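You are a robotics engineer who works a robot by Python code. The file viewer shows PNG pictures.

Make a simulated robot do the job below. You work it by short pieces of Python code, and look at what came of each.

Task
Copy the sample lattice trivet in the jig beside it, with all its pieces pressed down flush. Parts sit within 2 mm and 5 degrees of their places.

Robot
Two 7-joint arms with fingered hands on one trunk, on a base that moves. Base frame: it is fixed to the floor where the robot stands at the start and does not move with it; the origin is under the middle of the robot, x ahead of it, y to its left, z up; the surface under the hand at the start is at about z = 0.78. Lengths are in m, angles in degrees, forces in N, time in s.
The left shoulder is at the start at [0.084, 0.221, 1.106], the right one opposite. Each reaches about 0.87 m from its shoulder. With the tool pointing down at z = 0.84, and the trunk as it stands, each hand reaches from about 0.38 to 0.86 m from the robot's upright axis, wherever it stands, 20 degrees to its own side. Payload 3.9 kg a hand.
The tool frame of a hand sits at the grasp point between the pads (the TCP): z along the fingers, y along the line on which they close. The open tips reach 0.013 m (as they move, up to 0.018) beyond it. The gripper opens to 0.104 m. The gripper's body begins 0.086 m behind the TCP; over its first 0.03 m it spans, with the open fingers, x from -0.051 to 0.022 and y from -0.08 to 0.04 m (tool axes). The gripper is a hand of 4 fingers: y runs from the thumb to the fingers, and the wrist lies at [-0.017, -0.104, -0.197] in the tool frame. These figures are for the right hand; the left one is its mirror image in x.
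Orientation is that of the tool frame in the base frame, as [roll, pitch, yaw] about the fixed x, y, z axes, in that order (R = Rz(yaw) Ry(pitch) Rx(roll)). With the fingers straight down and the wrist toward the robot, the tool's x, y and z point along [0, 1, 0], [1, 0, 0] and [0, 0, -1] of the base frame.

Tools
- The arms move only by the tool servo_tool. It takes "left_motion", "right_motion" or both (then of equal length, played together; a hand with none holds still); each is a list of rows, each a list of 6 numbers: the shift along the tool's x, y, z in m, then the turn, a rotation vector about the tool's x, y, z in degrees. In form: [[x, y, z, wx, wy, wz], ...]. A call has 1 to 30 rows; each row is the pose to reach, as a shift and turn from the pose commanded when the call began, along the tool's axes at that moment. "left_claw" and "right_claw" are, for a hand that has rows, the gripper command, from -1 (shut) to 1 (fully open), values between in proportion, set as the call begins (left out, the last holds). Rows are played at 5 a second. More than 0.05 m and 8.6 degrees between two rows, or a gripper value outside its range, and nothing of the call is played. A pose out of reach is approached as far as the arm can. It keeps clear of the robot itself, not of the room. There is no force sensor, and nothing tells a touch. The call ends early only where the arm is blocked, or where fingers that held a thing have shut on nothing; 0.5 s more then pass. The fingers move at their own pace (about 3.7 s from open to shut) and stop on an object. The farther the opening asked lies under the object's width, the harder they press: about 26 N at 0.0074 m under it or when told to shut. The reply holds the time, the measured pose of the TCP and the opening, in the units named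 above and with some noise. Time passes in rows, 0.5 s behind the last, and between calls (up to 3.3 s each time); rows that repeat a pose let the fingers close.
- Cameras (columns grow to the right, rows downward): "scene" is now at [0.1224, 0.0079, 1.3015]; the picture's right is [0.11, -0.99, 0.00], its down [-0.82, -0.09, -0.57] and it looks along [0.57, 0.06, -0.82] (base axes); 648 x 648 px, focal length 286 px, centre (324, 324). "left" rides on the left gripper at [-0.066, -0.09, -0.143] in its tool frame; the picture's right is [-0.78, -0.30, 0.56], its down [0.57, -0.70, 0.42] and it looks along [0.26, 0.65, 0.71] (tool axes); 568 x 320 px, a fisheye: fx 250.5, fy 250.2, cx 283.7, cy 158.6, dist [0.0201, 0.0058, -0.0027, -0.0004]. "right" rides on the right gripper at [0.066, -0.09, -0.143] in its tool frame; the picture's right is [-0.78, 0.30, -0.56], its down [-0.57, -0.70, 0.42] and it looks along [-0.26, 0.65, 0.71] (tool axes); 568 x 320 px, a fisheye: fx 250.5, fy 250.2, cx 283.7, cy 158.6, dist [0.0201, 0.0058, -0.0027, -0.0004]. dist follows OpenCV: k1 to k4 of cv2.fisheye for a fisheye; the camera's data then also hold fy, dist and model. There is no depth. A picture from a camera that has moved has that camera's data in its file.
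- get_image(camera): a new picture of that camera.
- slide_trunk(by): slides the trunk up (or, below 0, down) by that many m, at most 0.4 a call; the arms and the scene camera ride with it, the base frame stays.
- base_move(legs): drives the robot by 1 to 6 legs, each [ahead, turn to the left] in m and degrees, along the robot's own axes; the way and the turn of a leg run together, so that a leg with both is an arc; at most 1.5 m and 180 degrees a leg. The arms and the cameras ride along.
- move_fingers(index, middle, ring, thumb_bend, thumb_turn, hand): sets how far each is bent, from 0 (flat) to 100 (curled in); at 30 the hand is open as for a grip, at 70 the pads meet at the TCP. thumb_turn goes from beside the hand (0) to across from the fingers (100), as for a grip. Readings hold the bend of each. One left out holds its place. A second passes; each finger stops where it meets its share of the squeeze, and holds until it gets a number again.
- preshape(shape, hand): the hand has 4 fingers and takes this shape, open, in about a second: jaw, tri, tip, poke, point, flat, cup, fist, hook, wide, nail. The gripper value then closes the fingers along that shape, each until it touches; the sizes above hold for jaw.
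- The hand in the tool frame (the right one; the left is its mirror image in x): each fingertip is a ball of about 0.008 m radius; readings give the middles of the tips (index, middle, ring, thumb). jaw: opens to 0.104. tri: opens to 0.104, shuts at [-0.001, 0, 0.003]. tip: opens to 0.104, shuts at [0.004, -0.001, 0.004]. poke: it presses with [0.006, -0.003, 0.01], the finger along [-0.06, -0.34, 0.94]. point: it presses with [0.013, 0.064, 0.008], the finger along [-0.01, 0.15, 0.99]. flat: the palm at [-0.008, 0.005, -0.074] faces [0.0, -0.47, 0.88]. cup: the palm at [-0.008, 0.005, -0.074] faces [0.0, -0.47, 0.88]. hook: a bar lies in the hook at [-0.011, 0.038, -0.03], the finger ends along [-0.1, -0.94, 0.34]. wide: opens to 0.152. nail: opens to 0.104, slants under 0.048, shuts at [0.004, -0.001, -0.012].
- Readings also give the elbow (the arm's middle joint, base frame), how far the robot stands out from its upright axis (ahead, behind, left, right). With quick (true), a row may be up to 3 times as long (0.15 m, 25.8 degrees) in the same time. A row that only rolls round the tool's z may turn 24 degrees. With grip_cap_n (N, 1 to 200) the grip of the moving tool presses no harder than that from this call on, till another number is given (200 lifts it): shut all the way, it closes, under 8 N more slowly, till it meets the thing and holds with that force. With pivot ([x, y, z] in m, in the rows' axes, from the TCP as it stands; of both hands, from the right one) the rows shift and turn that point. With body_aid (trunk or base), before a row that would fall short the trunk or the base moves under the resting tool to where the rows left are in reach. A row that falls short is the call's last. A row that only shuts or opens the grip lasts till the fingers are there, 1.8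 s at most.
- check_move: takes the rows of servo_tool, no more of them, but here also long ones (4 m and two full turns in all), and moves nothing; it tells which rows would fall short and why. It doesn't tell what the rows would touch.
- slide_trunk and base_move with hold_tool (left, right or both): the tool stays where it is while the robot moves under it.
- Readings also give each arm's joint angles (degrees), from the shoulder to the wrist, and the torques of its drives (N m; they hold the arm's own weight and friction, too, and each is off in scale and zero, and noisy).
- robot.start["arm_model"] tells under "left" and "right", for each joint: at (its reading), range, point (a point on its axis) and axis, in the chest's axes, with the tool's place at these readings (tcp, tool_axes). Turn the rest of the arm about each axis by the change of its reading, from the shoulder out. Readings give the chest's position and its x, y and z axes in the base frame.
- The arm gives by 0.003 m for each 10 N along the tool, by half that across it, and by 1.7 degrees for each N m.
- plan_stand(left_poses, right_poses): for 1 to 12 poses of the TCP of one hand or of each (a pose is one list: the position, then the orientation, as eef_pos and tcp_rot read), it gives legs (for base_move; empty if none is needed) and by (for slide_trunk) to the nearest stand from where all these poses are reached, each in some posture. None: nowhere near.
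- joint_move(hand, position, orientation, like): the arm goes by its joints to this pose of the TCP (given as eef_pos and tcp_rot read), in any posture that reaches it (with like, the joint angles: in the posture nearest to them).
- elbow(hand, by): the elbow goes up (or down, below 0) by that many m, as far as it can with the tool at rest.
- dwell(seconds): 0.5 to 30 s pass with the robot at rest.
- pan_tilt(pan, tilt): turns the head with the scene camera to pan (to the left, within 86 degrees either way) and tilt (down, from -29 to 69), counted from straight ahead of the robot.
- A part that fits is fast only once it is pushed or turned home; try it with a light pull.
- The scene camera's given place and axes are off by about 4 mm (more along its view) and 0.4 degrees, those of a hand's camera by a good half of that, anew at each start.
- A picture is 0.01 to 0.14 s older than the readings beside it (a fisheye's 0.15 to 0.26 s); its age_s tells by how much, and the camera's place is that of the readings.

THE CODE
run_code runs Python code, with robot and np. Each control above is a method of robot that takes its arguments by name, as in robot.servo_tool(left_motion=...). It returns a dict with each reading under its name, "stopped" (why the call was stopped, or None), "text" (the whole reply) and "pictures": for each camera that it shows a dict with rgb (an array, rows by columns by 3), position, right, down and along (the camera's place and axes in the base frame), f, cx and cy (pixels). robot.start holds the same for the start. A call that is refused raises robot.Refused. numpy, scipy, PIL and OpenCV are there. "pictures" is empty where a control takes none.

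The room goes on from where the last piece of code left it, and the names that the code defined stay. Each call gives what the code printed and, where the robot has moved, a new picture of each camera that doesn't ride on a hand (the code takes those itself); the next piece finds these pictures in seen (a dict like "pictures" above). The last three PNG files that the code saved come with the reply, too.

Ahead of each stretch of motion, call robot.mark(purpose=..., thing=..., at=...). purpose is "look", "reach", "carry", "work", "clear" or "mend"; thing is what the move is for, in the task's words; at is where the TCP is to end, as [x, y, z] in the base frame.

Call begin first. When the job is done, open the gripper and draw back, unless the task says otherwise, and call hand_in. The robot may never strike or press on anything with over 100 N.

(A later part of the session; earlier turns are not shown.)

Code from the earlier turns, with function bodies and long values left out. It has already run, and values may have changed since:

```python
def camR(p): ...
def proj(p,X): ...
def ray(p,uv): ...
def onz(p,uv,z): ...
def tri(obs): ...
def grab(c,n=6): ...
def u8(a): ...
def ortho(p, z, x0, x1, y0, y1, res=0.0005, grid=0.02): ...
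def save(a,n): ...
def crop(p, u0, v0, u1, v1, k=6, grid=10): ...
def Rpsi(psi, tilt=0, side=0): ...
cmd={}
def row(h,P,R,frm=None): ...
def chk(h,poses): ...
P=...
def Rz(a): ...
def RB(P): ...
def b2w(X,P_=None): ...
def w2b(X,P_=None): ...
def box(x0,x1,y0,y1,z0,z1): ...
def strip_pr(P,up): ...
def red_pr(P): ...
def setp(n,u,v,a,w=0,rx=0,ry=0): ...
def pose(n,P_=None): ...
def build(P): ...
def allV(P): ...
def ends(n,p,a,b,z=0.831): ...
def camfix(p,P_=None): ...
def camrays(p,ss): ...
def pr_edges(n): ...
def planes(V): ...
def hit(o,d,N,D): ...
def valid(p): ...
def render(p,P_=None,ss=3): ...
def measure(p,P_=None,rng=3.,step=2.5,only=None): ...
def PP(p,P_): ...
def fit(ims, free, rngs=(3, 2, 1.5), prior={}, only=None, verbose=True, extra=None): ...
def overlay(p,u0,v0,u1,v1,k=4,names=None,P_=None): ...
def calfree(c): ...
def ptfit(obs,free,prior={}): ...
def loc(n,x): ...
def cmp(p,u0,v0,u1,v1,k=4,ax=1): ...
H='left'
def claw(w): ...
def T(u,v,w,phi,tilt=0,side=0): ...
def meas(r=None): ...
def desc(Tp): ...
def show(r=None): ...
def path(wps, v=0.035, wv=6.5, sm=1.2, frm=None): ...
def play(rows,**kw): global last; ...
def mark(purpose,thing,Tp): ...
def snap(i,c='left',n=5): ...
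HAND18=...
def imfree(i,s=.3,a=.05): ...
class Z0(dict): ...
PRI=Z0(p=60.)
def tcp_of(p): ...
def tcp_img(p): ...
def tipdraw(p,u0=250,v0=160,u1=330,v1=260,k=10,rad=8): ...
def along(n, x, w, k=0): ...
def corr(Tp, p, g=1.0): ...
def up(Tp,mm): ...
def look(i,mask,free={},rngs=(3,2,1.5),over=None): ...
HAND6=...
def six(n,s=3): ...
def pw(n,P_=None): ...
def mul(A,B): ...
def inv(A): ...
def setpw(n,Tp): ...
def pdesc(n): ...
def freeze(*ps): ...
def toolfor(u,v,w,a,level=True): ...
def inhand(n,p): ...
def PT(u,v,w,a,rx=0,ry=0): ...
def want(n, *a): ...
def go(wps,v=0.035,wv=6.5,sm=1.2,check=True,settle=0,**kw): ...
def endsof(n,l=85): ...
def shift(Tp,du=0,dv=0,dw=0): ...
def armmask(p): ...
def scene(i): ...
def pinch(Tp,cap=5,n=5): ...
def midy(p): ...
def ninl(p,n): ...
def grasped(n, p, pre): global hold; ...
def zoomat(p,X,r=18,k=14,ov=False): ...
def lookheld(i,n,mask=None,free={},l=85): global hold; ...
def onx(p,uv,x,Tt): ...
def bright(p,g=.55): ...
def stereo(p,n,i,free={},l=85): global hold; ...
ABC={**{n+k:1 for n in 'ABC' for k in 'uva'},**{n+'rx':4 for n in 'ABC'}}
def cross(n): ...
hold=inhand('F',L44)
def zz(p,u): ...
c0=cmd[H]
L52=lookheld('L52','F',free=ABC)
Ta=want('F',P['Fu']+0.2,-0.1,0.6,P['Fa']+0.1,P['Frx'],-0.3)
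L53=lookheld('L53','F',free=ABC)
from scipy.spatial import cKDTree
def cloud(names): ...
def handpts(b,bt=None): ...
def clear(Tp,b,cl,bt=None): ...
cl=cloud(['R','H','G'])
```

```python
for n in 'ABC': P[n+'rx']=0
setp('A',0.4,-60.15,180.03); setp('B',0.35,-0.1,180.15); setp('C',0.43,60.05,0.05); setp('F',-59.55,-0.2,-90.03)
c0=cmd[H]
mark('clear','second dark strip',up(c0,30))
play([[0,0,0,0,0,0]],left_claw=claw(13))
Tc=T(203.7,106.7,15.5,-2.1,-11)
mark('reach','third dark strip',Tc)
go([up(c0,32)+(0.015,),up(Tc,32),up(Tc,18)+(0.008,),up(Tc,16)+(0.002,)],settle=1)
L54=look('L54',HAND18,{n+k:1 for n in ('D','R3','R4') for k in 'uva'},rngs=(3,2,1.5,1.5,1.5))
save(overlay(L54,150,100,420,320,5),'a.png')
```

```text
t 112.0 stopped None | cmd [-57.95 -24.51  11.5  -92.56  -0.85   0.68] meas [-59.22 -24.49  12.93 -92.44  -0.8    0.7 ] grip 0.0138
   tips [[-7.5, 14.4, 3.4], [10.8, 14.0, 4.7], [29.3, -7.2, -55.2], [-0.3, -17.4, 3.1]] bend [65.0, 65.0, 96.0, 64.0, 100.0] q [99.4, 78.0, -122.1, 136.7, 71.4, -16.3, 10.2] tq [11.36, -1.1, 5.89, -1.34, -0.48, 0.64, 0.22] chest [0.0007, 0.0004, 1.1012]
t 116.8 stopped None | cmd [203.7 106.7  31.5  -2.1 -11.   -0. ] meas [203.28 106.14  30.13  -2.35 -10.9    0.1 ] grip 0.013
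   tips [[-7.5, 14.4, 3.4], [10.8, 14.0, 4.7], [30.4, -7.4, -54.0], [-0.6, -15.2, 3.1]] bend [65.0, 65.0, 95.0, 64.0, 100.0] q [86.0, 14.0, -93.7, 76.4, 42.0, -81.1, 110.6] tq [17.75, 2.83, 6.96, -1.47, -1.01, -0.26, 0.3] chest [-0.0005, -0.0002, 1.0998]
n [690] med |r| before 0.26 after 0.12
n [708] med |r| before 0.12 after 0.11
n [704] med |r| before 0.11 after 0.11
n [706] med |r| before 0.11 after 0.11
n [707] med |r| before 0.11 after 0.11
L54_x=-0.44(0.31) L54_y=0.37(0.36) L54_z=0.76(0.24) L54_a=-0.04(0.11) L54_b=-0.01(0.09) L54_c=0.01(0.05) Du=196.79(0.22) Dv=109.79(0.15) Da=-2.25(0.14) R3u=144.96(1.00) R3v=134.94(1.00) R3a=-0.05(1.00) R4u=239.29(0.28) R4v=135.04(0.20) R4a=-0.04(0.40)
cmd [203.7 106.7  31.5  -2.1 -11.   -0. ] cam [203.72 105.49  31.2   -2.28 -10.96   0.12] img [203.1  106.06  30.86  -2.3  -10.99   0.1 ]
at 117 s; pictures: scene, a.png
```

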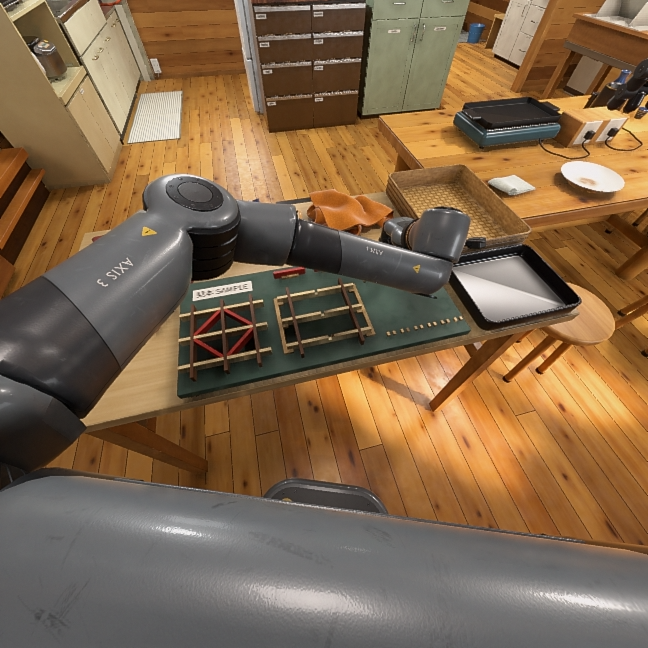

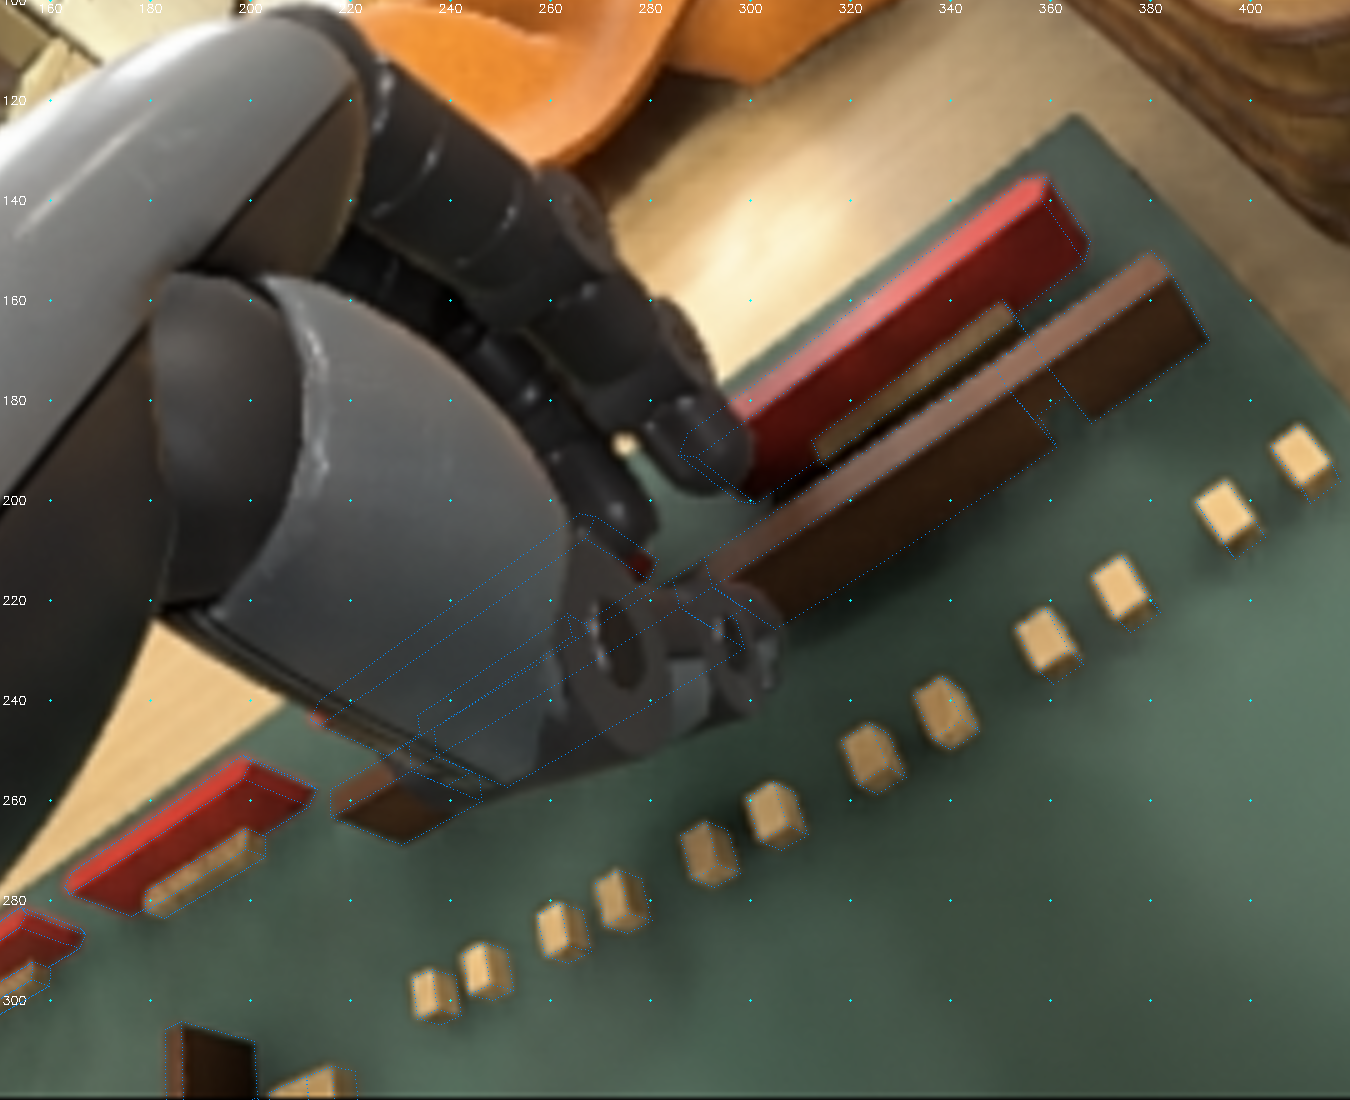

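```python
freeze(L54); pre=(P['Du'],P['Dv'],P['Da'])
Tc=T(203.3,107.2,16.0,-2.1,-11)
go([up(Tc,2)+(0.006,),Tc+(0.002,)],sm=.8)
L55=look('L55',HAND18,{**{n+k:1 for n in ('D','R4') for k in 'uva'},'Drx':3,'R4rx':3},rngs=(3,2,1.5,1.5)); freeze(L55)
save(overlay(L55,150,100,420,320,5),'a.png')
assert ninl(L55,'D')[0]>60
play([[0,0,0,0,0,0]],left_claw=-1,grip_cap_n=5)
L56=look('L56',HAND6,rngs=(3,2,1.5,1.5)); grasped('D',L56,pre+(0,6))
save(overlay(L56,150,100,420,320,5),'b.png')
```

```text
t 118.0 stopped None | cmd [203.3 107.2  16.   -2.1 -11.    0. ] meas [203.26 104.97  16.53  -2.35 -10.9    0.1 ] grip 0.013
   tips [[-7.5, 14.4, 3.4], [10.8, 14.0, 4.7], [30.4, -7.4, -54.0], [-0.6, -15.2, 3.1]] bend [65.0, 65.0, 95.0, 64.0, 100.0] q [84.7, 13.2, -94.6, 75.3, 40.9, -80.2, 111.2] tq [17.18, 2.12, 7.39, -2.04, -0.95, -0.33, 0.23] chest [-0.0005, -0.0002, 1.0998]
n [269] med |r| before 1.42 after 0.71
n [390] med |r| before 0.31 after 0.15
n [476] med |r| before 0.17 after 0.14
n [611] med |r| before 0.19 after 0.13
L55_x=-2.41(0.33) L55_y=0.19(0.34) L55_z=0.56(0.24) L55_a=-0.02(0.11) L55_b=-0.04(0.10) L55_c=-0.09(0.06) Du=196.82(0.23) Dv=109.69(0.31) Da=-2.23(0.15) R4u=239.24(0.28) R4v=135.09(0.60) R4a=-0.15(0.49) Drx=2.94(0.98) R4rx=0.02(1.61)
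cmd [203.3 107.2  16.   -2.1 -11.    0. ] cam [203.37 104.72  15.63  -2.25 -10.95   0.09] img [201.37 105.6   16.64  -2.34 -10.92   0.12]
t 119.3 stopped None | cmd [203.3 107.2  16.   -2.1 -11.    0. ] meas [203.3  105.06  16.73  -2.35 -10.9    0.1 ] grip 0.0041
   tips [[-7.7, 8.5, 4.1], [11.3, 7.0, 3.4], [29.6, -7.0, -59.1], [0.3, -11.1, 1.5]] bend [70.0, 70.0, 99.0, 67.0, 100.0] q [84.7, 13.3, -94.6, 75.3, 40.9, -80.2, 111.2] tq [18.02, 1.79, 6.88, -1.86, -0.97, -0.37, 0.24] chest [-0.0005, -0.0002, 1.0998]
n [386] med |r| before 0.89 after 0.25
n [532] med |r| before 0.17 after 0.14
n [518] med |r| before 0.13 after 0.13
n [514] med |r| before 0.13 after 0.13
L56_x=-1.41(0.30) L56_y=0.39(0.30) L56_z=1.36(0.19) L56_a=-0.02(0.09) L56_b=-0.02(0.10) L56_c=-0.08(0.04)
cmd [203.3 107.2  16.   -2.1 -11.    0. ] cam [203.4  104.83  15.86  -2.23 -10.97   0.07] img [201.81 106.02  15.72  -2.31 -10.95   0.12]
D u=196.57 v=106.90 w=0.00 a=-0.20 rx=8.27 ry=0.00 | in hand [ 5.24 -2.33 15.58] [177.31  -0.28 177.93]
inliers (122, 0.12)
at 119 s; pictures: scene, a.png, b.png
```

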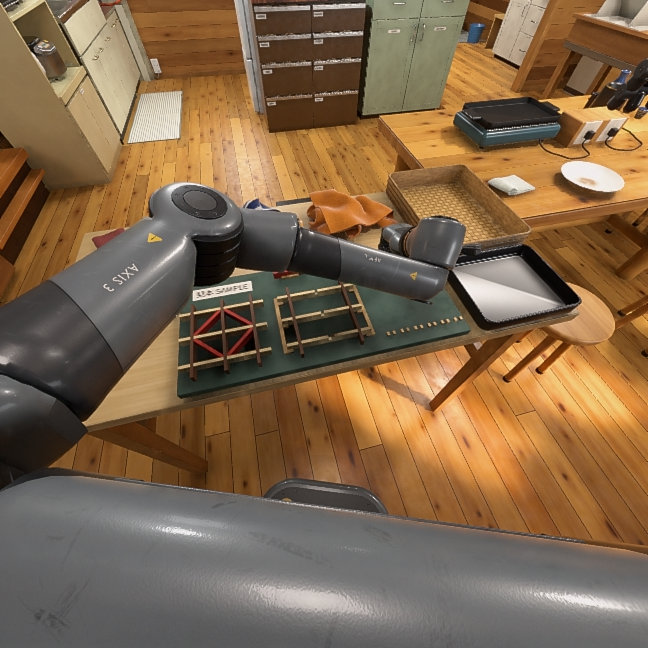

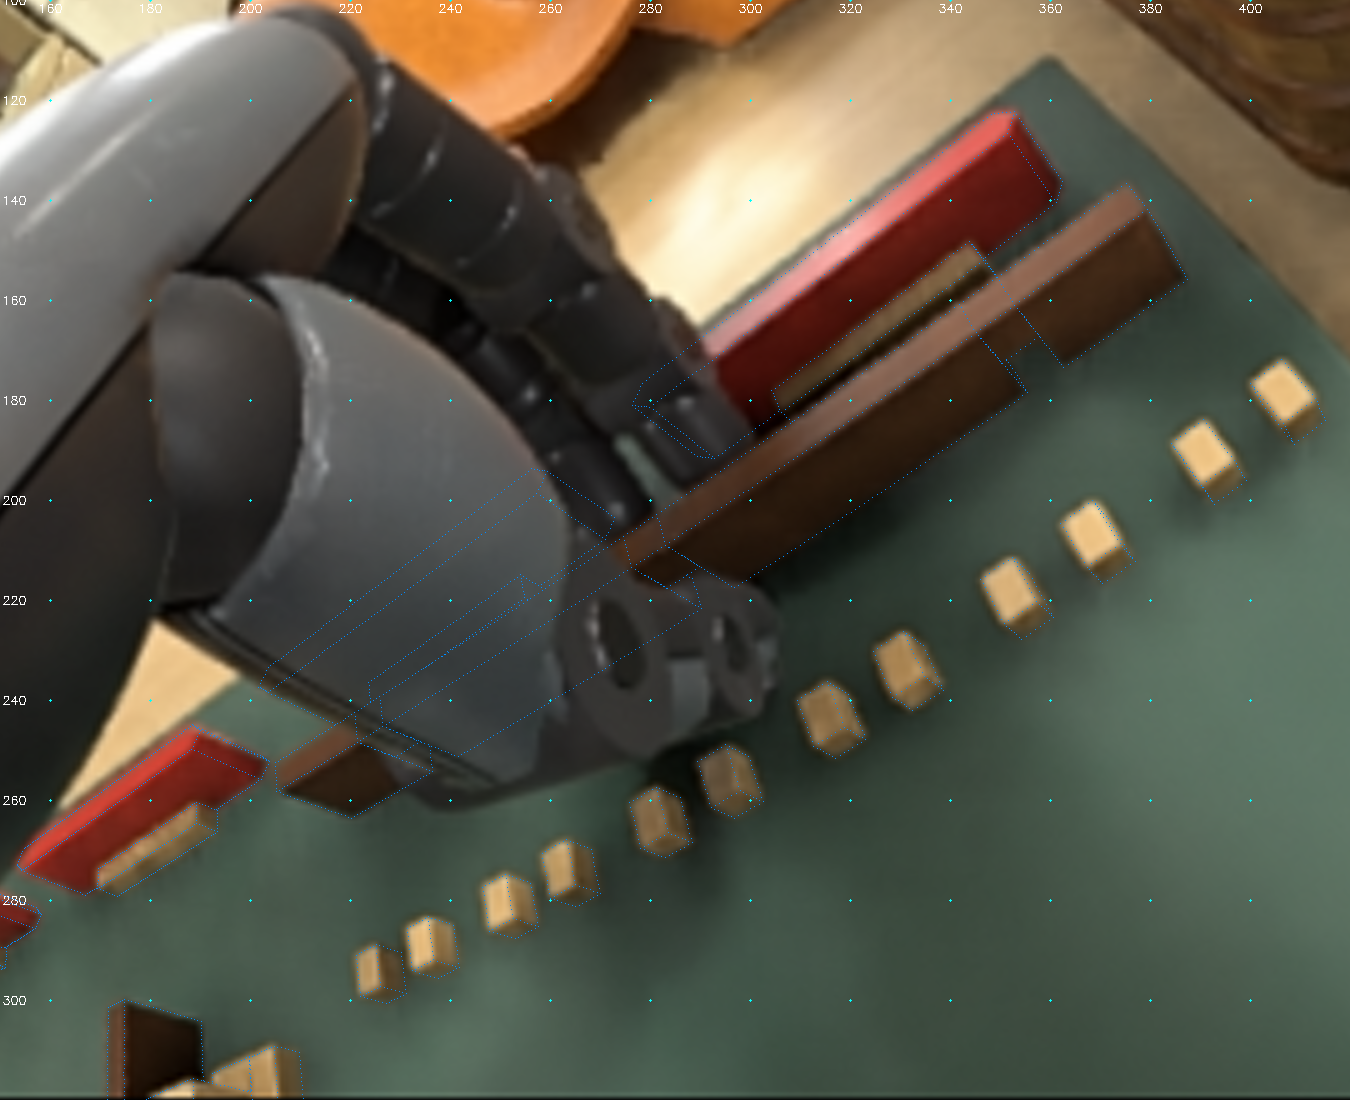

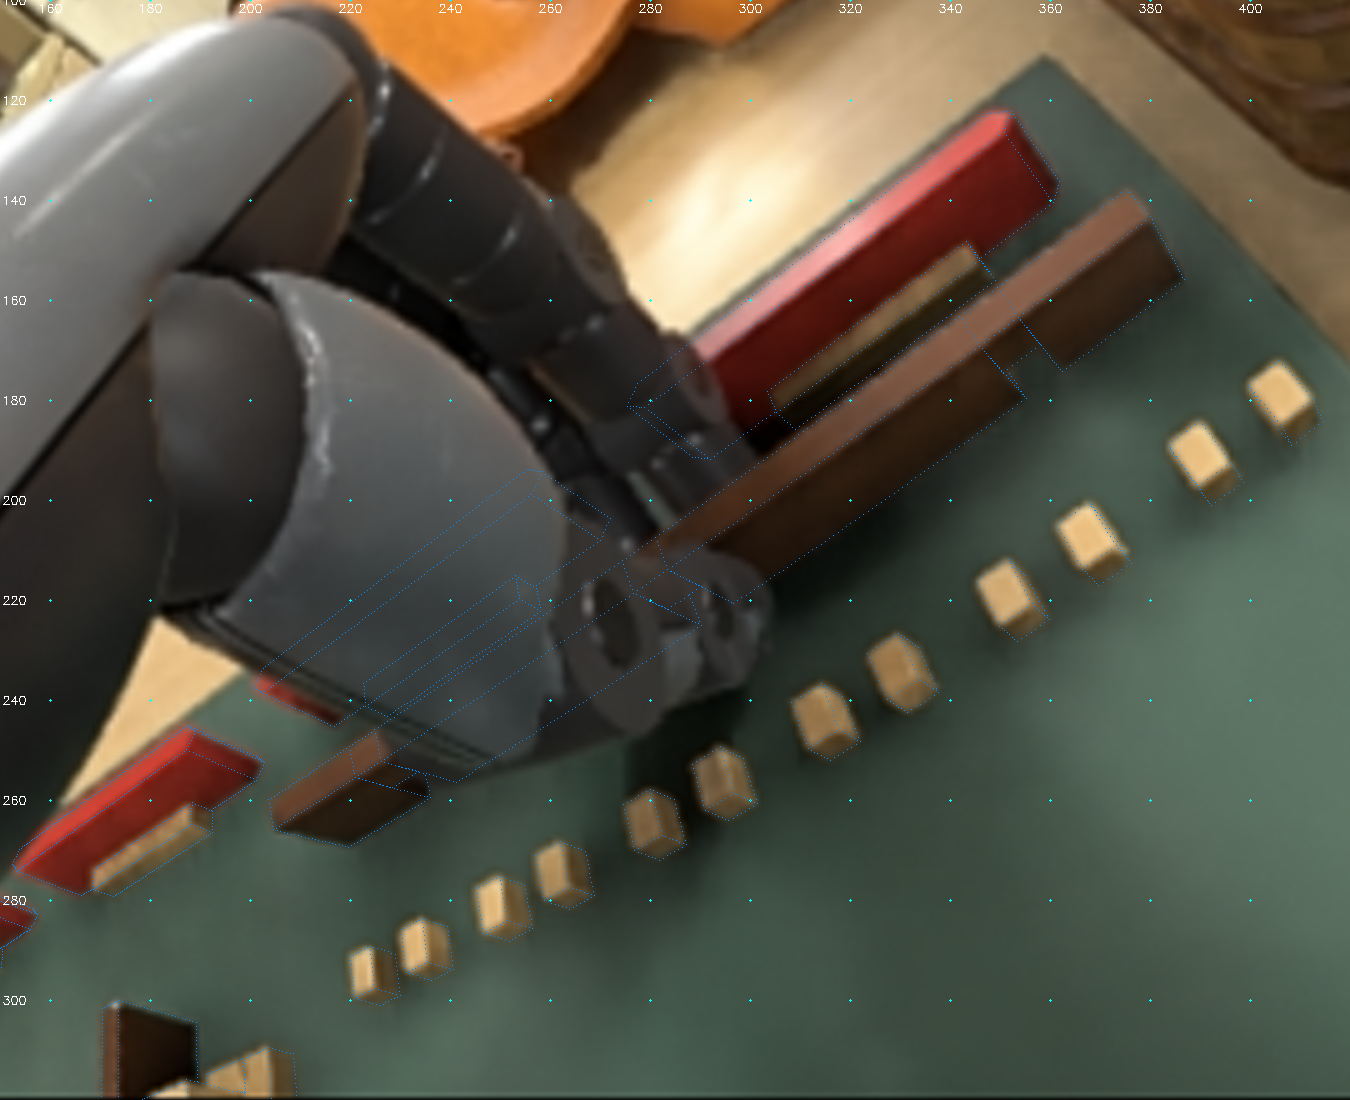

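```python
c0=cmd[H]
Tb=T(196,42,15.2,-2.1,-3)
mark('carry','third dark strip',Tb)
go([shift(c0,0,-3,11)+(0.008,),shift(c0,-3,-32,12)+(0.022,),up(Tb,9)+(0.022,),up(Tb,1.5)+(0.006,),Tb+(0.002,)],sm=1.0)
L57=lookheld('L57','D')
save(overlay(L57,150,100,420,320,5),'b.png')
```

```text
t 121.6 stopped None | cmd [196.   42.   15.2  -2.1  -3.    0. ] meas [194.9   40.72  16.73  -2.25  -2.9    0.3 ] grip 0.0037
   tips [[-7.7, 8.5, 4.1], [11.3, 7.0, 3.4], [29.4, -5.9, -62.9], [0.3, -11.1, 1.5]] bend [70.0, 70.0, 100.0, 67.0, 100.0] q [83.5, 15.2, -90.0, 85.4, 46.2, -86.3, 112.8] tq [16.6, 1.36, 7.85, -0.74, -0.98, -0.32, 0.24] chest [0.0002, -0.0011, 1.1005]
expected D u=188.91 v=40.77 w=-0.05 a=-0.13 rx=0.25 ry=0.44
cmd [196.   42.   15.2  -2.1  -3.    0. ] img [194.22  42.19  15.54  -2.21  -2.93   0.27] err [-1.78  0.19  0.34 -0.11  0.07  0.27] {}
D u=189.03 v=40.14 w=0.02 a=-0.24 rx=-0.78 ry=-0.25 | in hand [ 5.03 -3.04 15.41] [176.28   0.41 178.03]
 ends [array([104.03,  40.5 ,  -0.35]), array([274.03,  39.78,   0.39])]
inliers (127, 0.08)
at 122 s; pictures: scene, b.png
```

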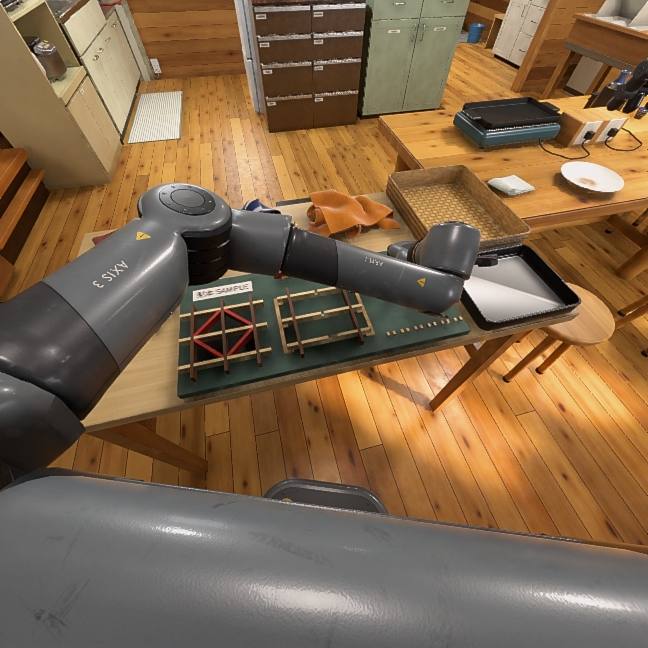

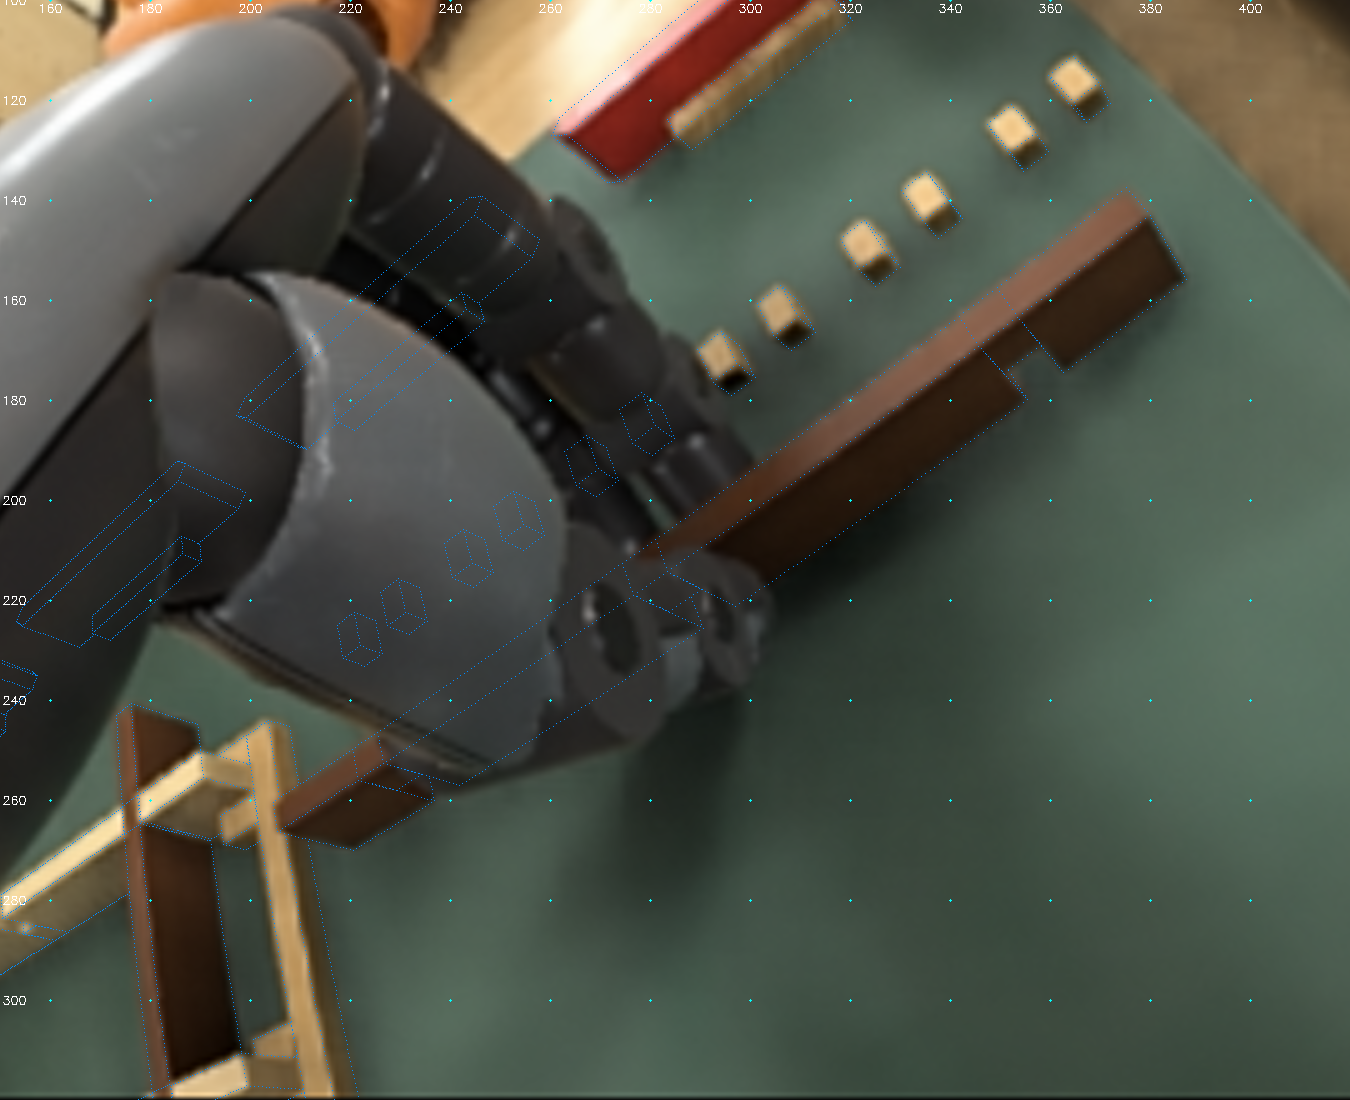

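```python
setp('D',189.0,40.3,-0.2); pre=(189.0,40.3,-0.2)
Tc=T(215.8,40.9,12.5,-1.0,-2)
mark('reach','third dark strip',Tc)
play([[0,0,0,0,0,0]],left_claw=claw(14))
go([Tc+(0.008,)],sm=.9)
L58=look('L58',HAND18,{**{'D'+k:2 for k in 'uva'}},rngs=(3,3,2,1.5,1.5)); freeze(L58); n_=ninl(L58,'D'); print(n_)
assert n_[0]>60 and abs(P['Dv']-40.3)<2.5
pre=(P['Du'],P['Dv'],P['Da'])
play([[0,0,0,0,0,0]],left_claw=-1,grip_cap_n=5)
L59=look('L59',HAND6,rngs=(3,2,1.5,1.5)); grasped('D',L59,pre)
save(overlay(L59,150,100,420,320,5),'b.png')
```

```text
t 122.9 stopped None | cmd [196.   42.   15.2  -2.1  -3.    0. ] meas [194.8   40.76  16.73  -2.25  -2.9    0.3 ] grip 0.0146
   tips [[-7.6, 13.9, 3.8], [11.5, 15.1, 3.6], [30.1, -7.0, -55.2], [0.3, -16.3, 2.1]] bend [65.0, 64.0, 96.0, 64.0, 100.0] q [83.5, 15.2, -90.0, 85.4, 46.2, -86.3, 112.8] tq [16.73, 1.75, 8.08, -0.98, -0.91, -0.31, 0.24] chest [0.0002, -0.001, 1.1005]
t 124.4 stopped None | cmd [215.8  40.9  12.5  -1.   -2.    0. ] meas [213.98  41.48  13.33  -0.83  -2.    -0.1 ] grip 0.0132
   tips [[-8.1, 15.9, 3.3], [11.5, 15.1, 3.6], [29.4, -6.9, -54.1], [1.0, -15.0, 2.7]] bend [65.0, 64.0, 95.0, 65.0, 100.0] q [84.1, 10.5, -89.9, 78.3, 47.9, -85.2, 112.2] tq [15.82, 0.57, 7.02, -0.94, -0.63, 0.04, 0.22] chest [0.0004, -0.0006, 1.1025]
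n [532] med |r| before 0.41 after 0.14
n [548] med |r| before 0.12 after 0.12
n [549] med |r| before 0.12 after 0.12
n [544] med |r| before 0.12 after 0.12
n [545] med |r| before 0.12 after 0.12
L58_x=-0.12(0.36) L58_y=0.68(0.31) L58_z=0.51(0.13) L58_a=-0.04(0.08) L58_b=-0.09(0.09) L58_c=-0.08(0.03) Du=188.75(0.17) Dv=38.88(0.15) Da=-0.91(0.10)
cmd [215.8  40.9  12.5  -1.   -2.    0. ] cam [214.5   41.49  12.81  -0.74  -2.09  -0.01] img [214.14  41.45  12.13  -0.86  -2.05  -0.03]
(128, 0.12)
t 125.7 stopped None | cmd [215.8  40.9  12.5  -1.   -2.    0. ] meas [215.6   40.12  13.33  -0.83  -2.    -0.1 ] grip 0.0003
   tips [[-7.5, 7.2, 3.2], [11.6, 6.8, 4.6], [30.1, -7.2, -56.3], [-0.8, -11.4, 2.3]] bend [69.0, 70.0, 97.0, 69.0, 100.0] q [84.1, 10.4, -89.9, 78.4, 47.9, -85.1, 112.3] tq [15.82, 1.57, 6.76, -1.46, -0.75, -0.33, 0.23] chest [0.0003, -0.0009, 1.1024]
n [453] med |r| before 0.39 after 0.16
n [433] med |r| before 0.12 after 0.12
n [417] med |r| before 0.11 after 0.11
n [417] med |r| before 0.11 after 0.11
L59_x=-0.29(0.37) L59_y=0.59(0.31) L59_z=0.94(0.14) L59_a=-0.07(0.08) L59_b=-0.07(0.10) L59_c=-0.04(0.03)
cmd [215.8  40.9  12.5  -1.   -2.    0. ] cam [215.29  39.93  13.36  -0.83  -2.    -0.09] img [214.76  40.38  12.57  -0.93  -2.01  -0.14]
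D u=188.99 v=34.38 w=0.00 a=1.40 rx=2.02 ry=0.00 | in hand [25.68 -6.9  12.24] [-179.97   -0.2   177.69]
inliers (49, 0.31)
at 126 s; pictures: scene, b.png
```

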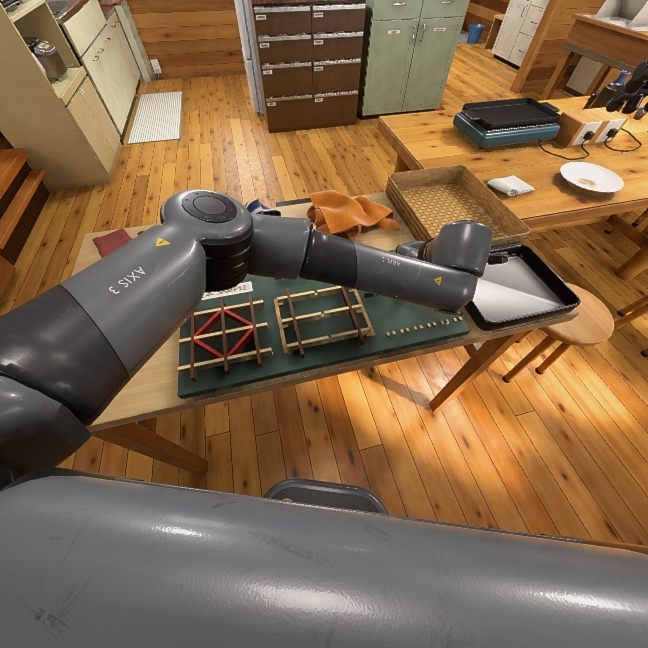

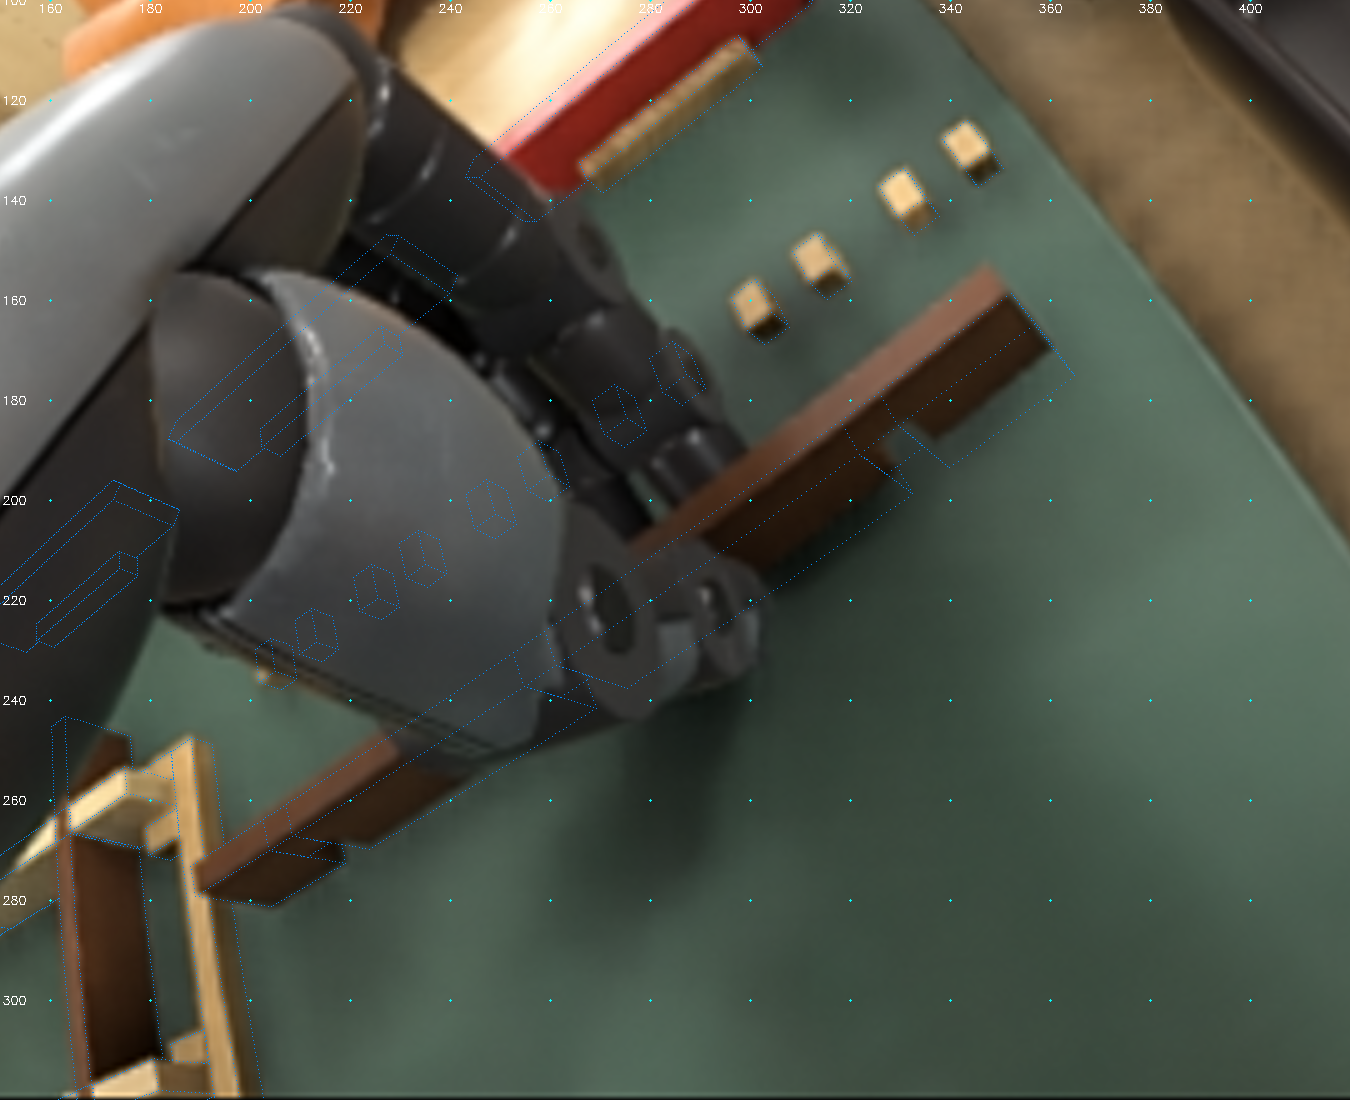

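```python
def grasped(n,p,pre,das=(0,3.5,-3.5,7)):
    global hold
    p.pop('over',None); best=None; Tt=tcp_img(p)
    for da in das:
        setp(n,*pre); P[n+'a']+=da; h=mul(inv(Tt),pw(n)); h[0][1]=midy(p)-0.0004+h[0][0]*h[1][1,0]/h[1][0,0]; setpw(n,mul(Tt,h)); P[n+'w']=0;P[n+'ry']=0
        fit([p],{n+'u':2,n+'v':2,n+'a':3,n+'rx':3},rngs=(2.5,2,1.5,1.5),prior=PRI,verbose=False)
        k=ninl(p,n)[0]
        if best is None or k>best[0]: best=(k,dict(P))
    P.update(best[1]); hold=inhand(n,p); print('inliers',ninl(p,n)); freeze(p)
grasped('D',L59,pre)
assert ninl(L59,'D')[0]>90 and abs(P['Da'])<6
Th=shift(mul(PT(0,0.6,23.5,-90.3,-3,0.9),inv(hold)),0,1.2,-0.3); print(desc(Th))
mark('carry','third dark strip',toolfor(0.3,0,0,-90))
c0=cmd[H]
go([up(c0,14)+(0.007,),up(c0,39)+(0.015,),up(Th,13),up(Th,3)+(0.007,),Th+(0.002,)],settle=2)
L60=lookheld('L60','D',free=ABC); S19=stereo(L60,'D','S19',free=ABC); cross('D')
save(overlay(L60,150,110,420,320,5),'b.png')
```

```text
D u=188.82 v=36.75 w=0.00 a=3.52 rx=-0.89 ry=0.00 | in hand [25.9  -4.53 12.32] [177.12  -0.28 175.57]
inliers (114, 0.09)
[  2.41 -24.52  35.23 -94.73   0.17   0.61]
t 131.0 stopped None | cmd [  2.41 -24.52  35.23 -94.73   0.17   0.61] meas [  3.33 -24.    36.63 -94.73   0.3    0.3 ] grip 0.0
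   tips [[-7.5, 7.2, 3.2], [11.3, 7.3, 5.3], [29.3, -4.6, -62.3], [-0.8, -11.4, 2.3]] bend [70.0, 70.0, 100.0, 70.0, 100.0] q [88.9, 70.2, -100.7, 131.2, 80.5, -28.3, 7.0] tq [13.36, 1.7, 7.37, -1.08, -0.59, 0.79, 0.34] chest [-0.0005, -0.0004, 1.1005]
expected D u=0.44 v=1.08 w=23.42 a=-90.44 rx=-3.00 ry=0.69
cmd [  2.41 -24.52  35.23 -94.73   0.17   0.61] img [  2.79 -25.21  35.4  -94.87   0.1    0.41] err [ 0.38 -0.69  0.17 -0.14 -0.07 -0.2 ] {'Au': 0.18, 'Av': -60.32, 'Aa': 180.01, 'Bu': 0.34, 'Bv': -0.32, 'Ba': 180.02, 'Cu': 0.3, 'Cv': 59.96, 'Ca': -0.03, 'Arx': 0.42, 'Brx': 0.02, 'Crx': 0.71}
D u=1.23 v=0.84 w=22.47 a=-92.66 rx=-3.53 ry=-0.85 | in hand [25.73 -3.74 13.12] [176.56   1.26 177.79]
 ends [array([ 5.17, 85.74, 21.21]), array([ -2.71, -84.06,  23.73])]
inliers (134, 0.07)
stereo {'Au': 0.17, 'Av': -60.3, 'Aa': 180.01, 'Bu': 0.35, 'Bv': -0.36, 'Ba': 179.96, 'Cu': 0.3, 'Cv': 59.95, 'Ca': -0.05, 'Arx': 0.39, 'Brx': 0.03, 'Crx': 0.72}
D u=1.28 v=0.84 w=22.36 a=-92.63 rx=-3.62 ry=-0.81 | in hand [25.73 -3.69 13.24] [176.47   1.22 177.76]
 ends [array([ 5.18, 85.74, 21.15]), array([ -2.62, -84.06,  23.56])]
  at A du,dv,w [-1.64  1.09 23.21]  at B du,dv,w [ 0.93  1.19 22.36]  at C du,dv,w [ 3.73  1.04 21.51]
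at 131 s; pictures: scene, b.png
```

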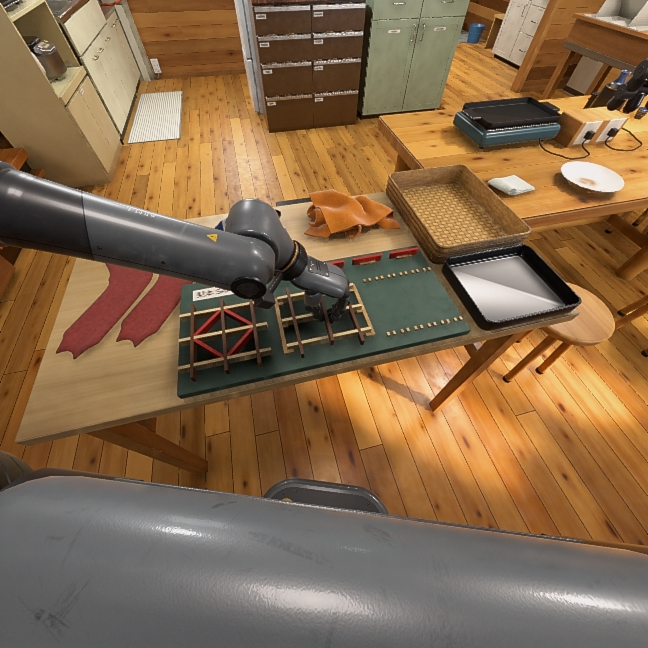

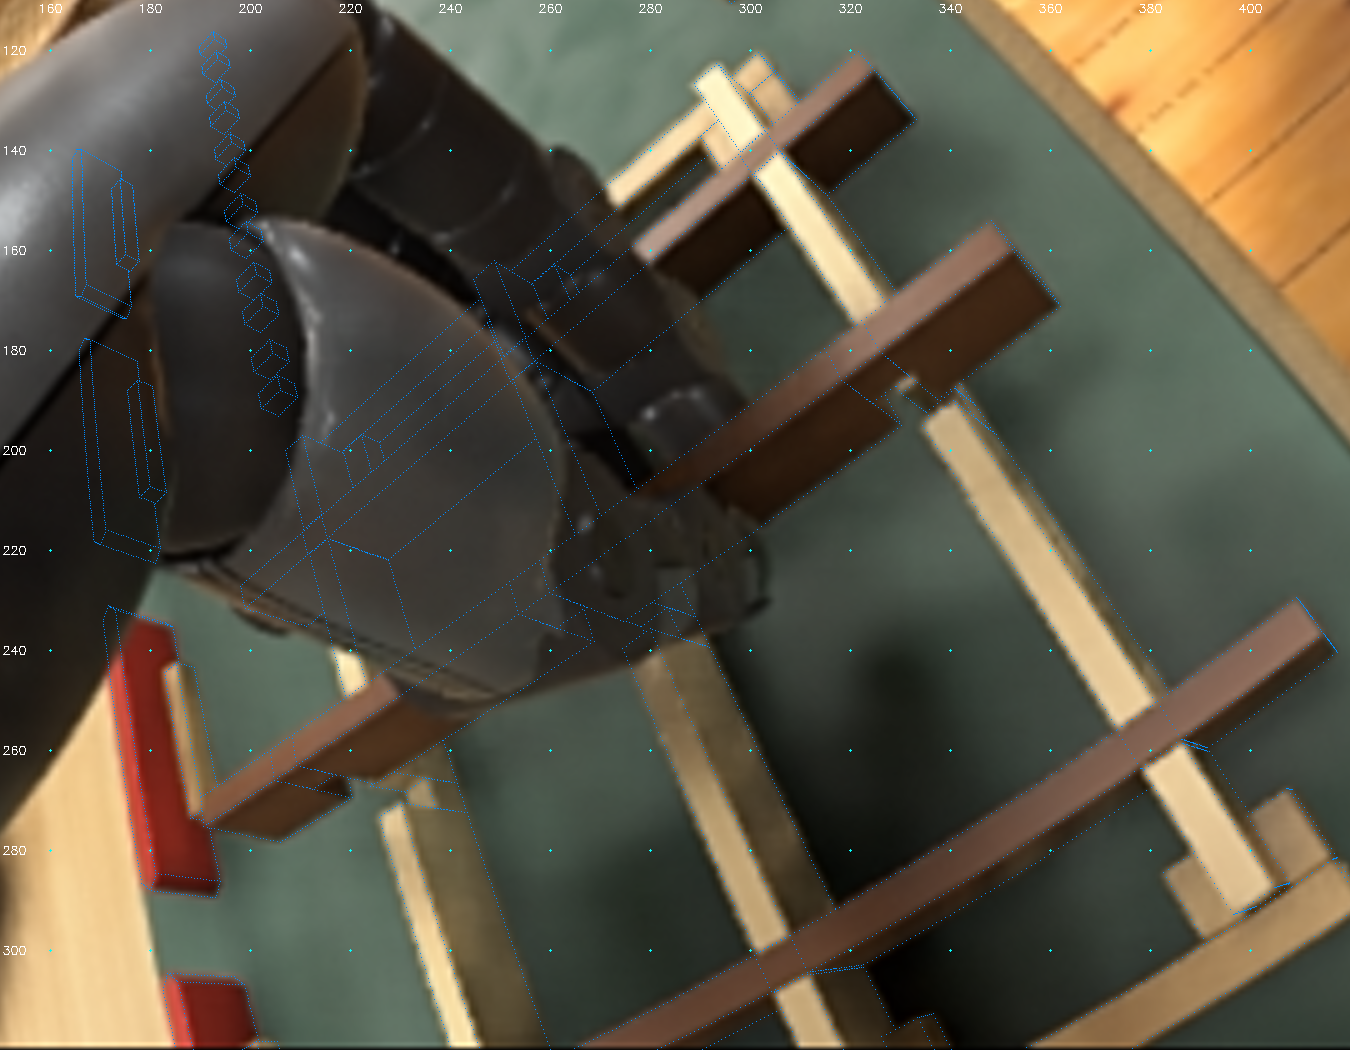

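```python
import inspect
print(desc(cmd[H]))
```

```text
[  2.41 -24.52  35.23 -94.73   0.17   0.61]
at 131 s; pictures: none, as the robot has not moved
```

```python
go([want('D',0.0,0.5,19,-90.05,-3,-0.3)+(0.0015,)],sm=.7,wv=1.2,settle=2)
p=lookheld('L61','D'); cross('D'); zz(p,0); save(bright(p,.5)['rgb'],'b.png')
```

```text
t 132.3 stopped None | cmd [  2.13 -24.89  31.67 -92.14  -0.43   1.15] meas [  1.87 -25.9   33.13 -92.14  -0.2    0.9 ] grip 0.0
   tips [[-7.5, 7.2, 3.2], [11.3, 7.3, 5.3], [29.3, -4.6, -62.3], [-0.8, -11.4, 2.3]] bend [70.0, 70.0, 100.0, 70.0, 100.0] q [88.1, 70.8, -102.2, 132.6, 71.8, -27.4, 15.3] tq [13.59, 2.21, 7.15, -1.1, -0.55, 0.88, 0.16] chest [-0.0004, -0.0004, 1.1009]
expected D u=-1.06 v=-0.52 w=19.47 a=-89.93 rx=-3.22 ry=-0.20
cmd [  2.13 -24.89  31.67 -92.14  -0.43   1.15] img [  1.58 -26.6   32.26 -92.16  -0.27   1.03] err [-0.55 -1.71  0.59 -0.02  0.16 -0.12] {}
D u=-0.94 v=-0.43 w=19.23 a=-89.85 rx=-3.20 ry=-0.09 | in hand [25.82 -3.57 13.47] [176.49   1.12 177.69]
 ends [array([-1.16, 84.57, 19.1 ]), array([ -0.71, -85.43,  19.37])]
inliers (133, 0.06)
  at A du,dv,w [-0.95 -0.25 19.33]  at B du,dv,w [-1.28 -0.08 19.23]  at C du,dv,w [-1.4  -0.15 19.14]
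at 132 s; pictures: scene, a.png, b.png
```

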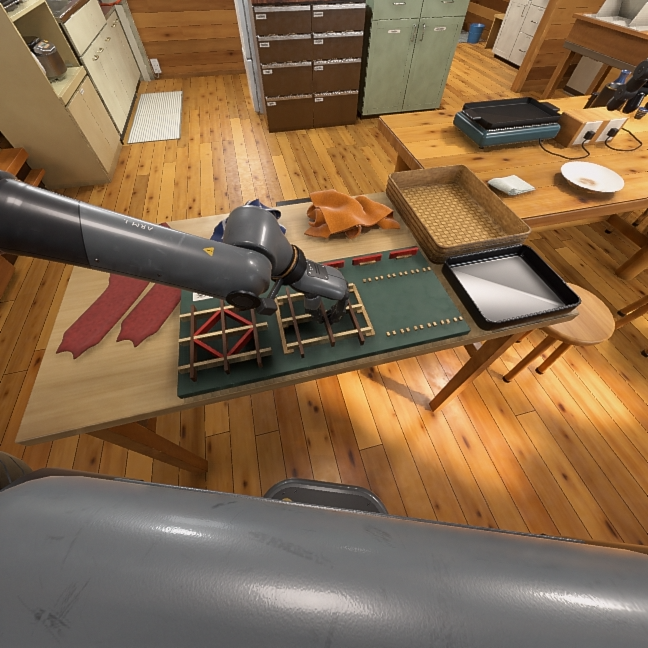

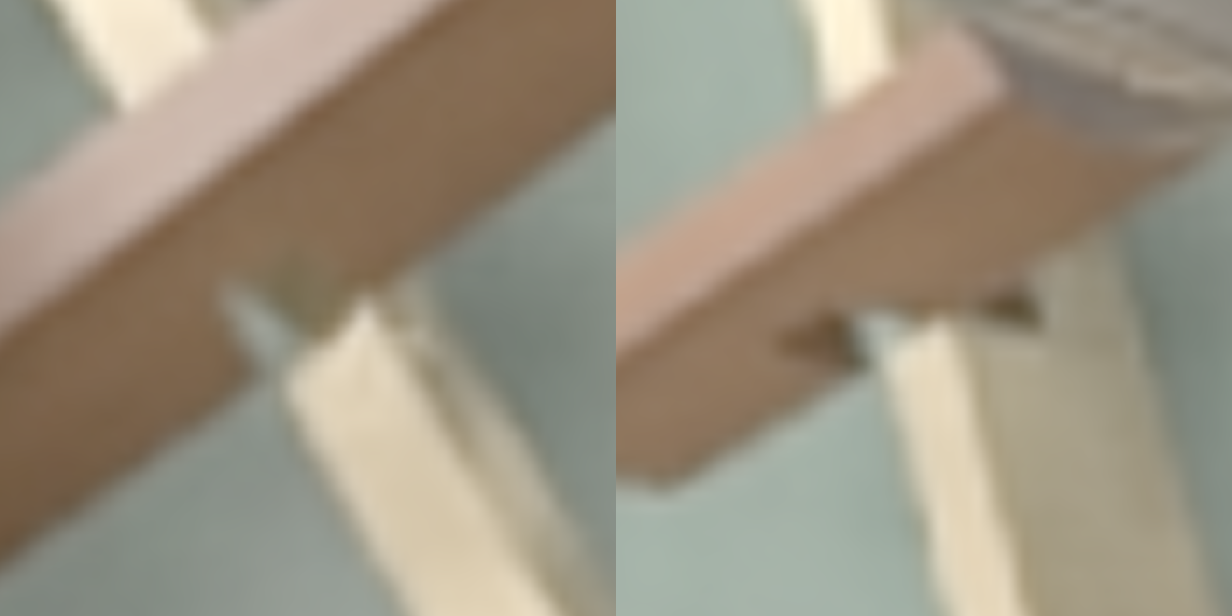

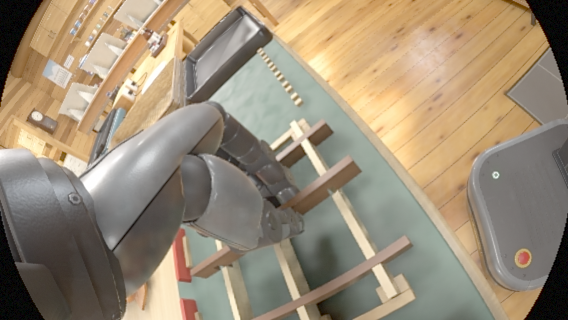

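```python
c0=cmd[H]
T1=want('D',0.5,-0.3,16.7,-90.05,-3.0,-0.1)
go([T1+(0.0007,),up(T1,-1.6)+(0.0008,)],sm=.5,wv=1.2,settle=2)
p=lookheld('L62','D'); cross('D'); zz(p,0)
```

```text
t 134.4 stopped None | cmd [  3.44 -24.77  27.55 -92.34  -0.63   1.15] meas [  3.74 -24.04  29.23 -92.14  -0.7    0.7 ] grip 0.0
   tips [[-7.5, 7.2, 3.2], [11.3, 7.3, 5.3], [29.3, -4.6, -62.3], [-0.8, -11.4, 2.3]] bend [70.0, 70.0, 100.0, 70.0, 100.0] q [87.3, 70.3, -102.2, 131.9, 71.2, -26.6, 15.3] tq [13.9, 1.87, 7.49, -0.73, -0.66, 0.82, 0.21] chest [-0.0004, -0.0004, 1.1009]
expected D u=0.82 v=0.71 w=15.79 a=-89.70 rx=-2.83 ry=-0.18
cmd [  3.44 -24.77  27.55 -92.34  -0.63   1.15] img [  3.33 -25.41  28.82 -92.    -0.65   0.97] err [-0.11 -0.64  1.27  0.34 -0.02 -0.18] {}
D u=0.74 v=0.68 w=15.58 a=-89.50 rx=-3.11 ry=-0.33 | in hand [25.75 -3.65 13.65] [176.19   1.27 177.49]
 ends [array([-0.  , 85.67, 15.09]), array([  1.49, -84.32,  16.06])]
inliers (133, 0.07)
  at A du,dv,w [ 1.09  0.87 15.92]  at B du,dv,w [ 0.39  1.03 15.58]  at C du,dv,w [-0.08  0.91 15.24]
at 134 s; pictures: scene, a.png
```

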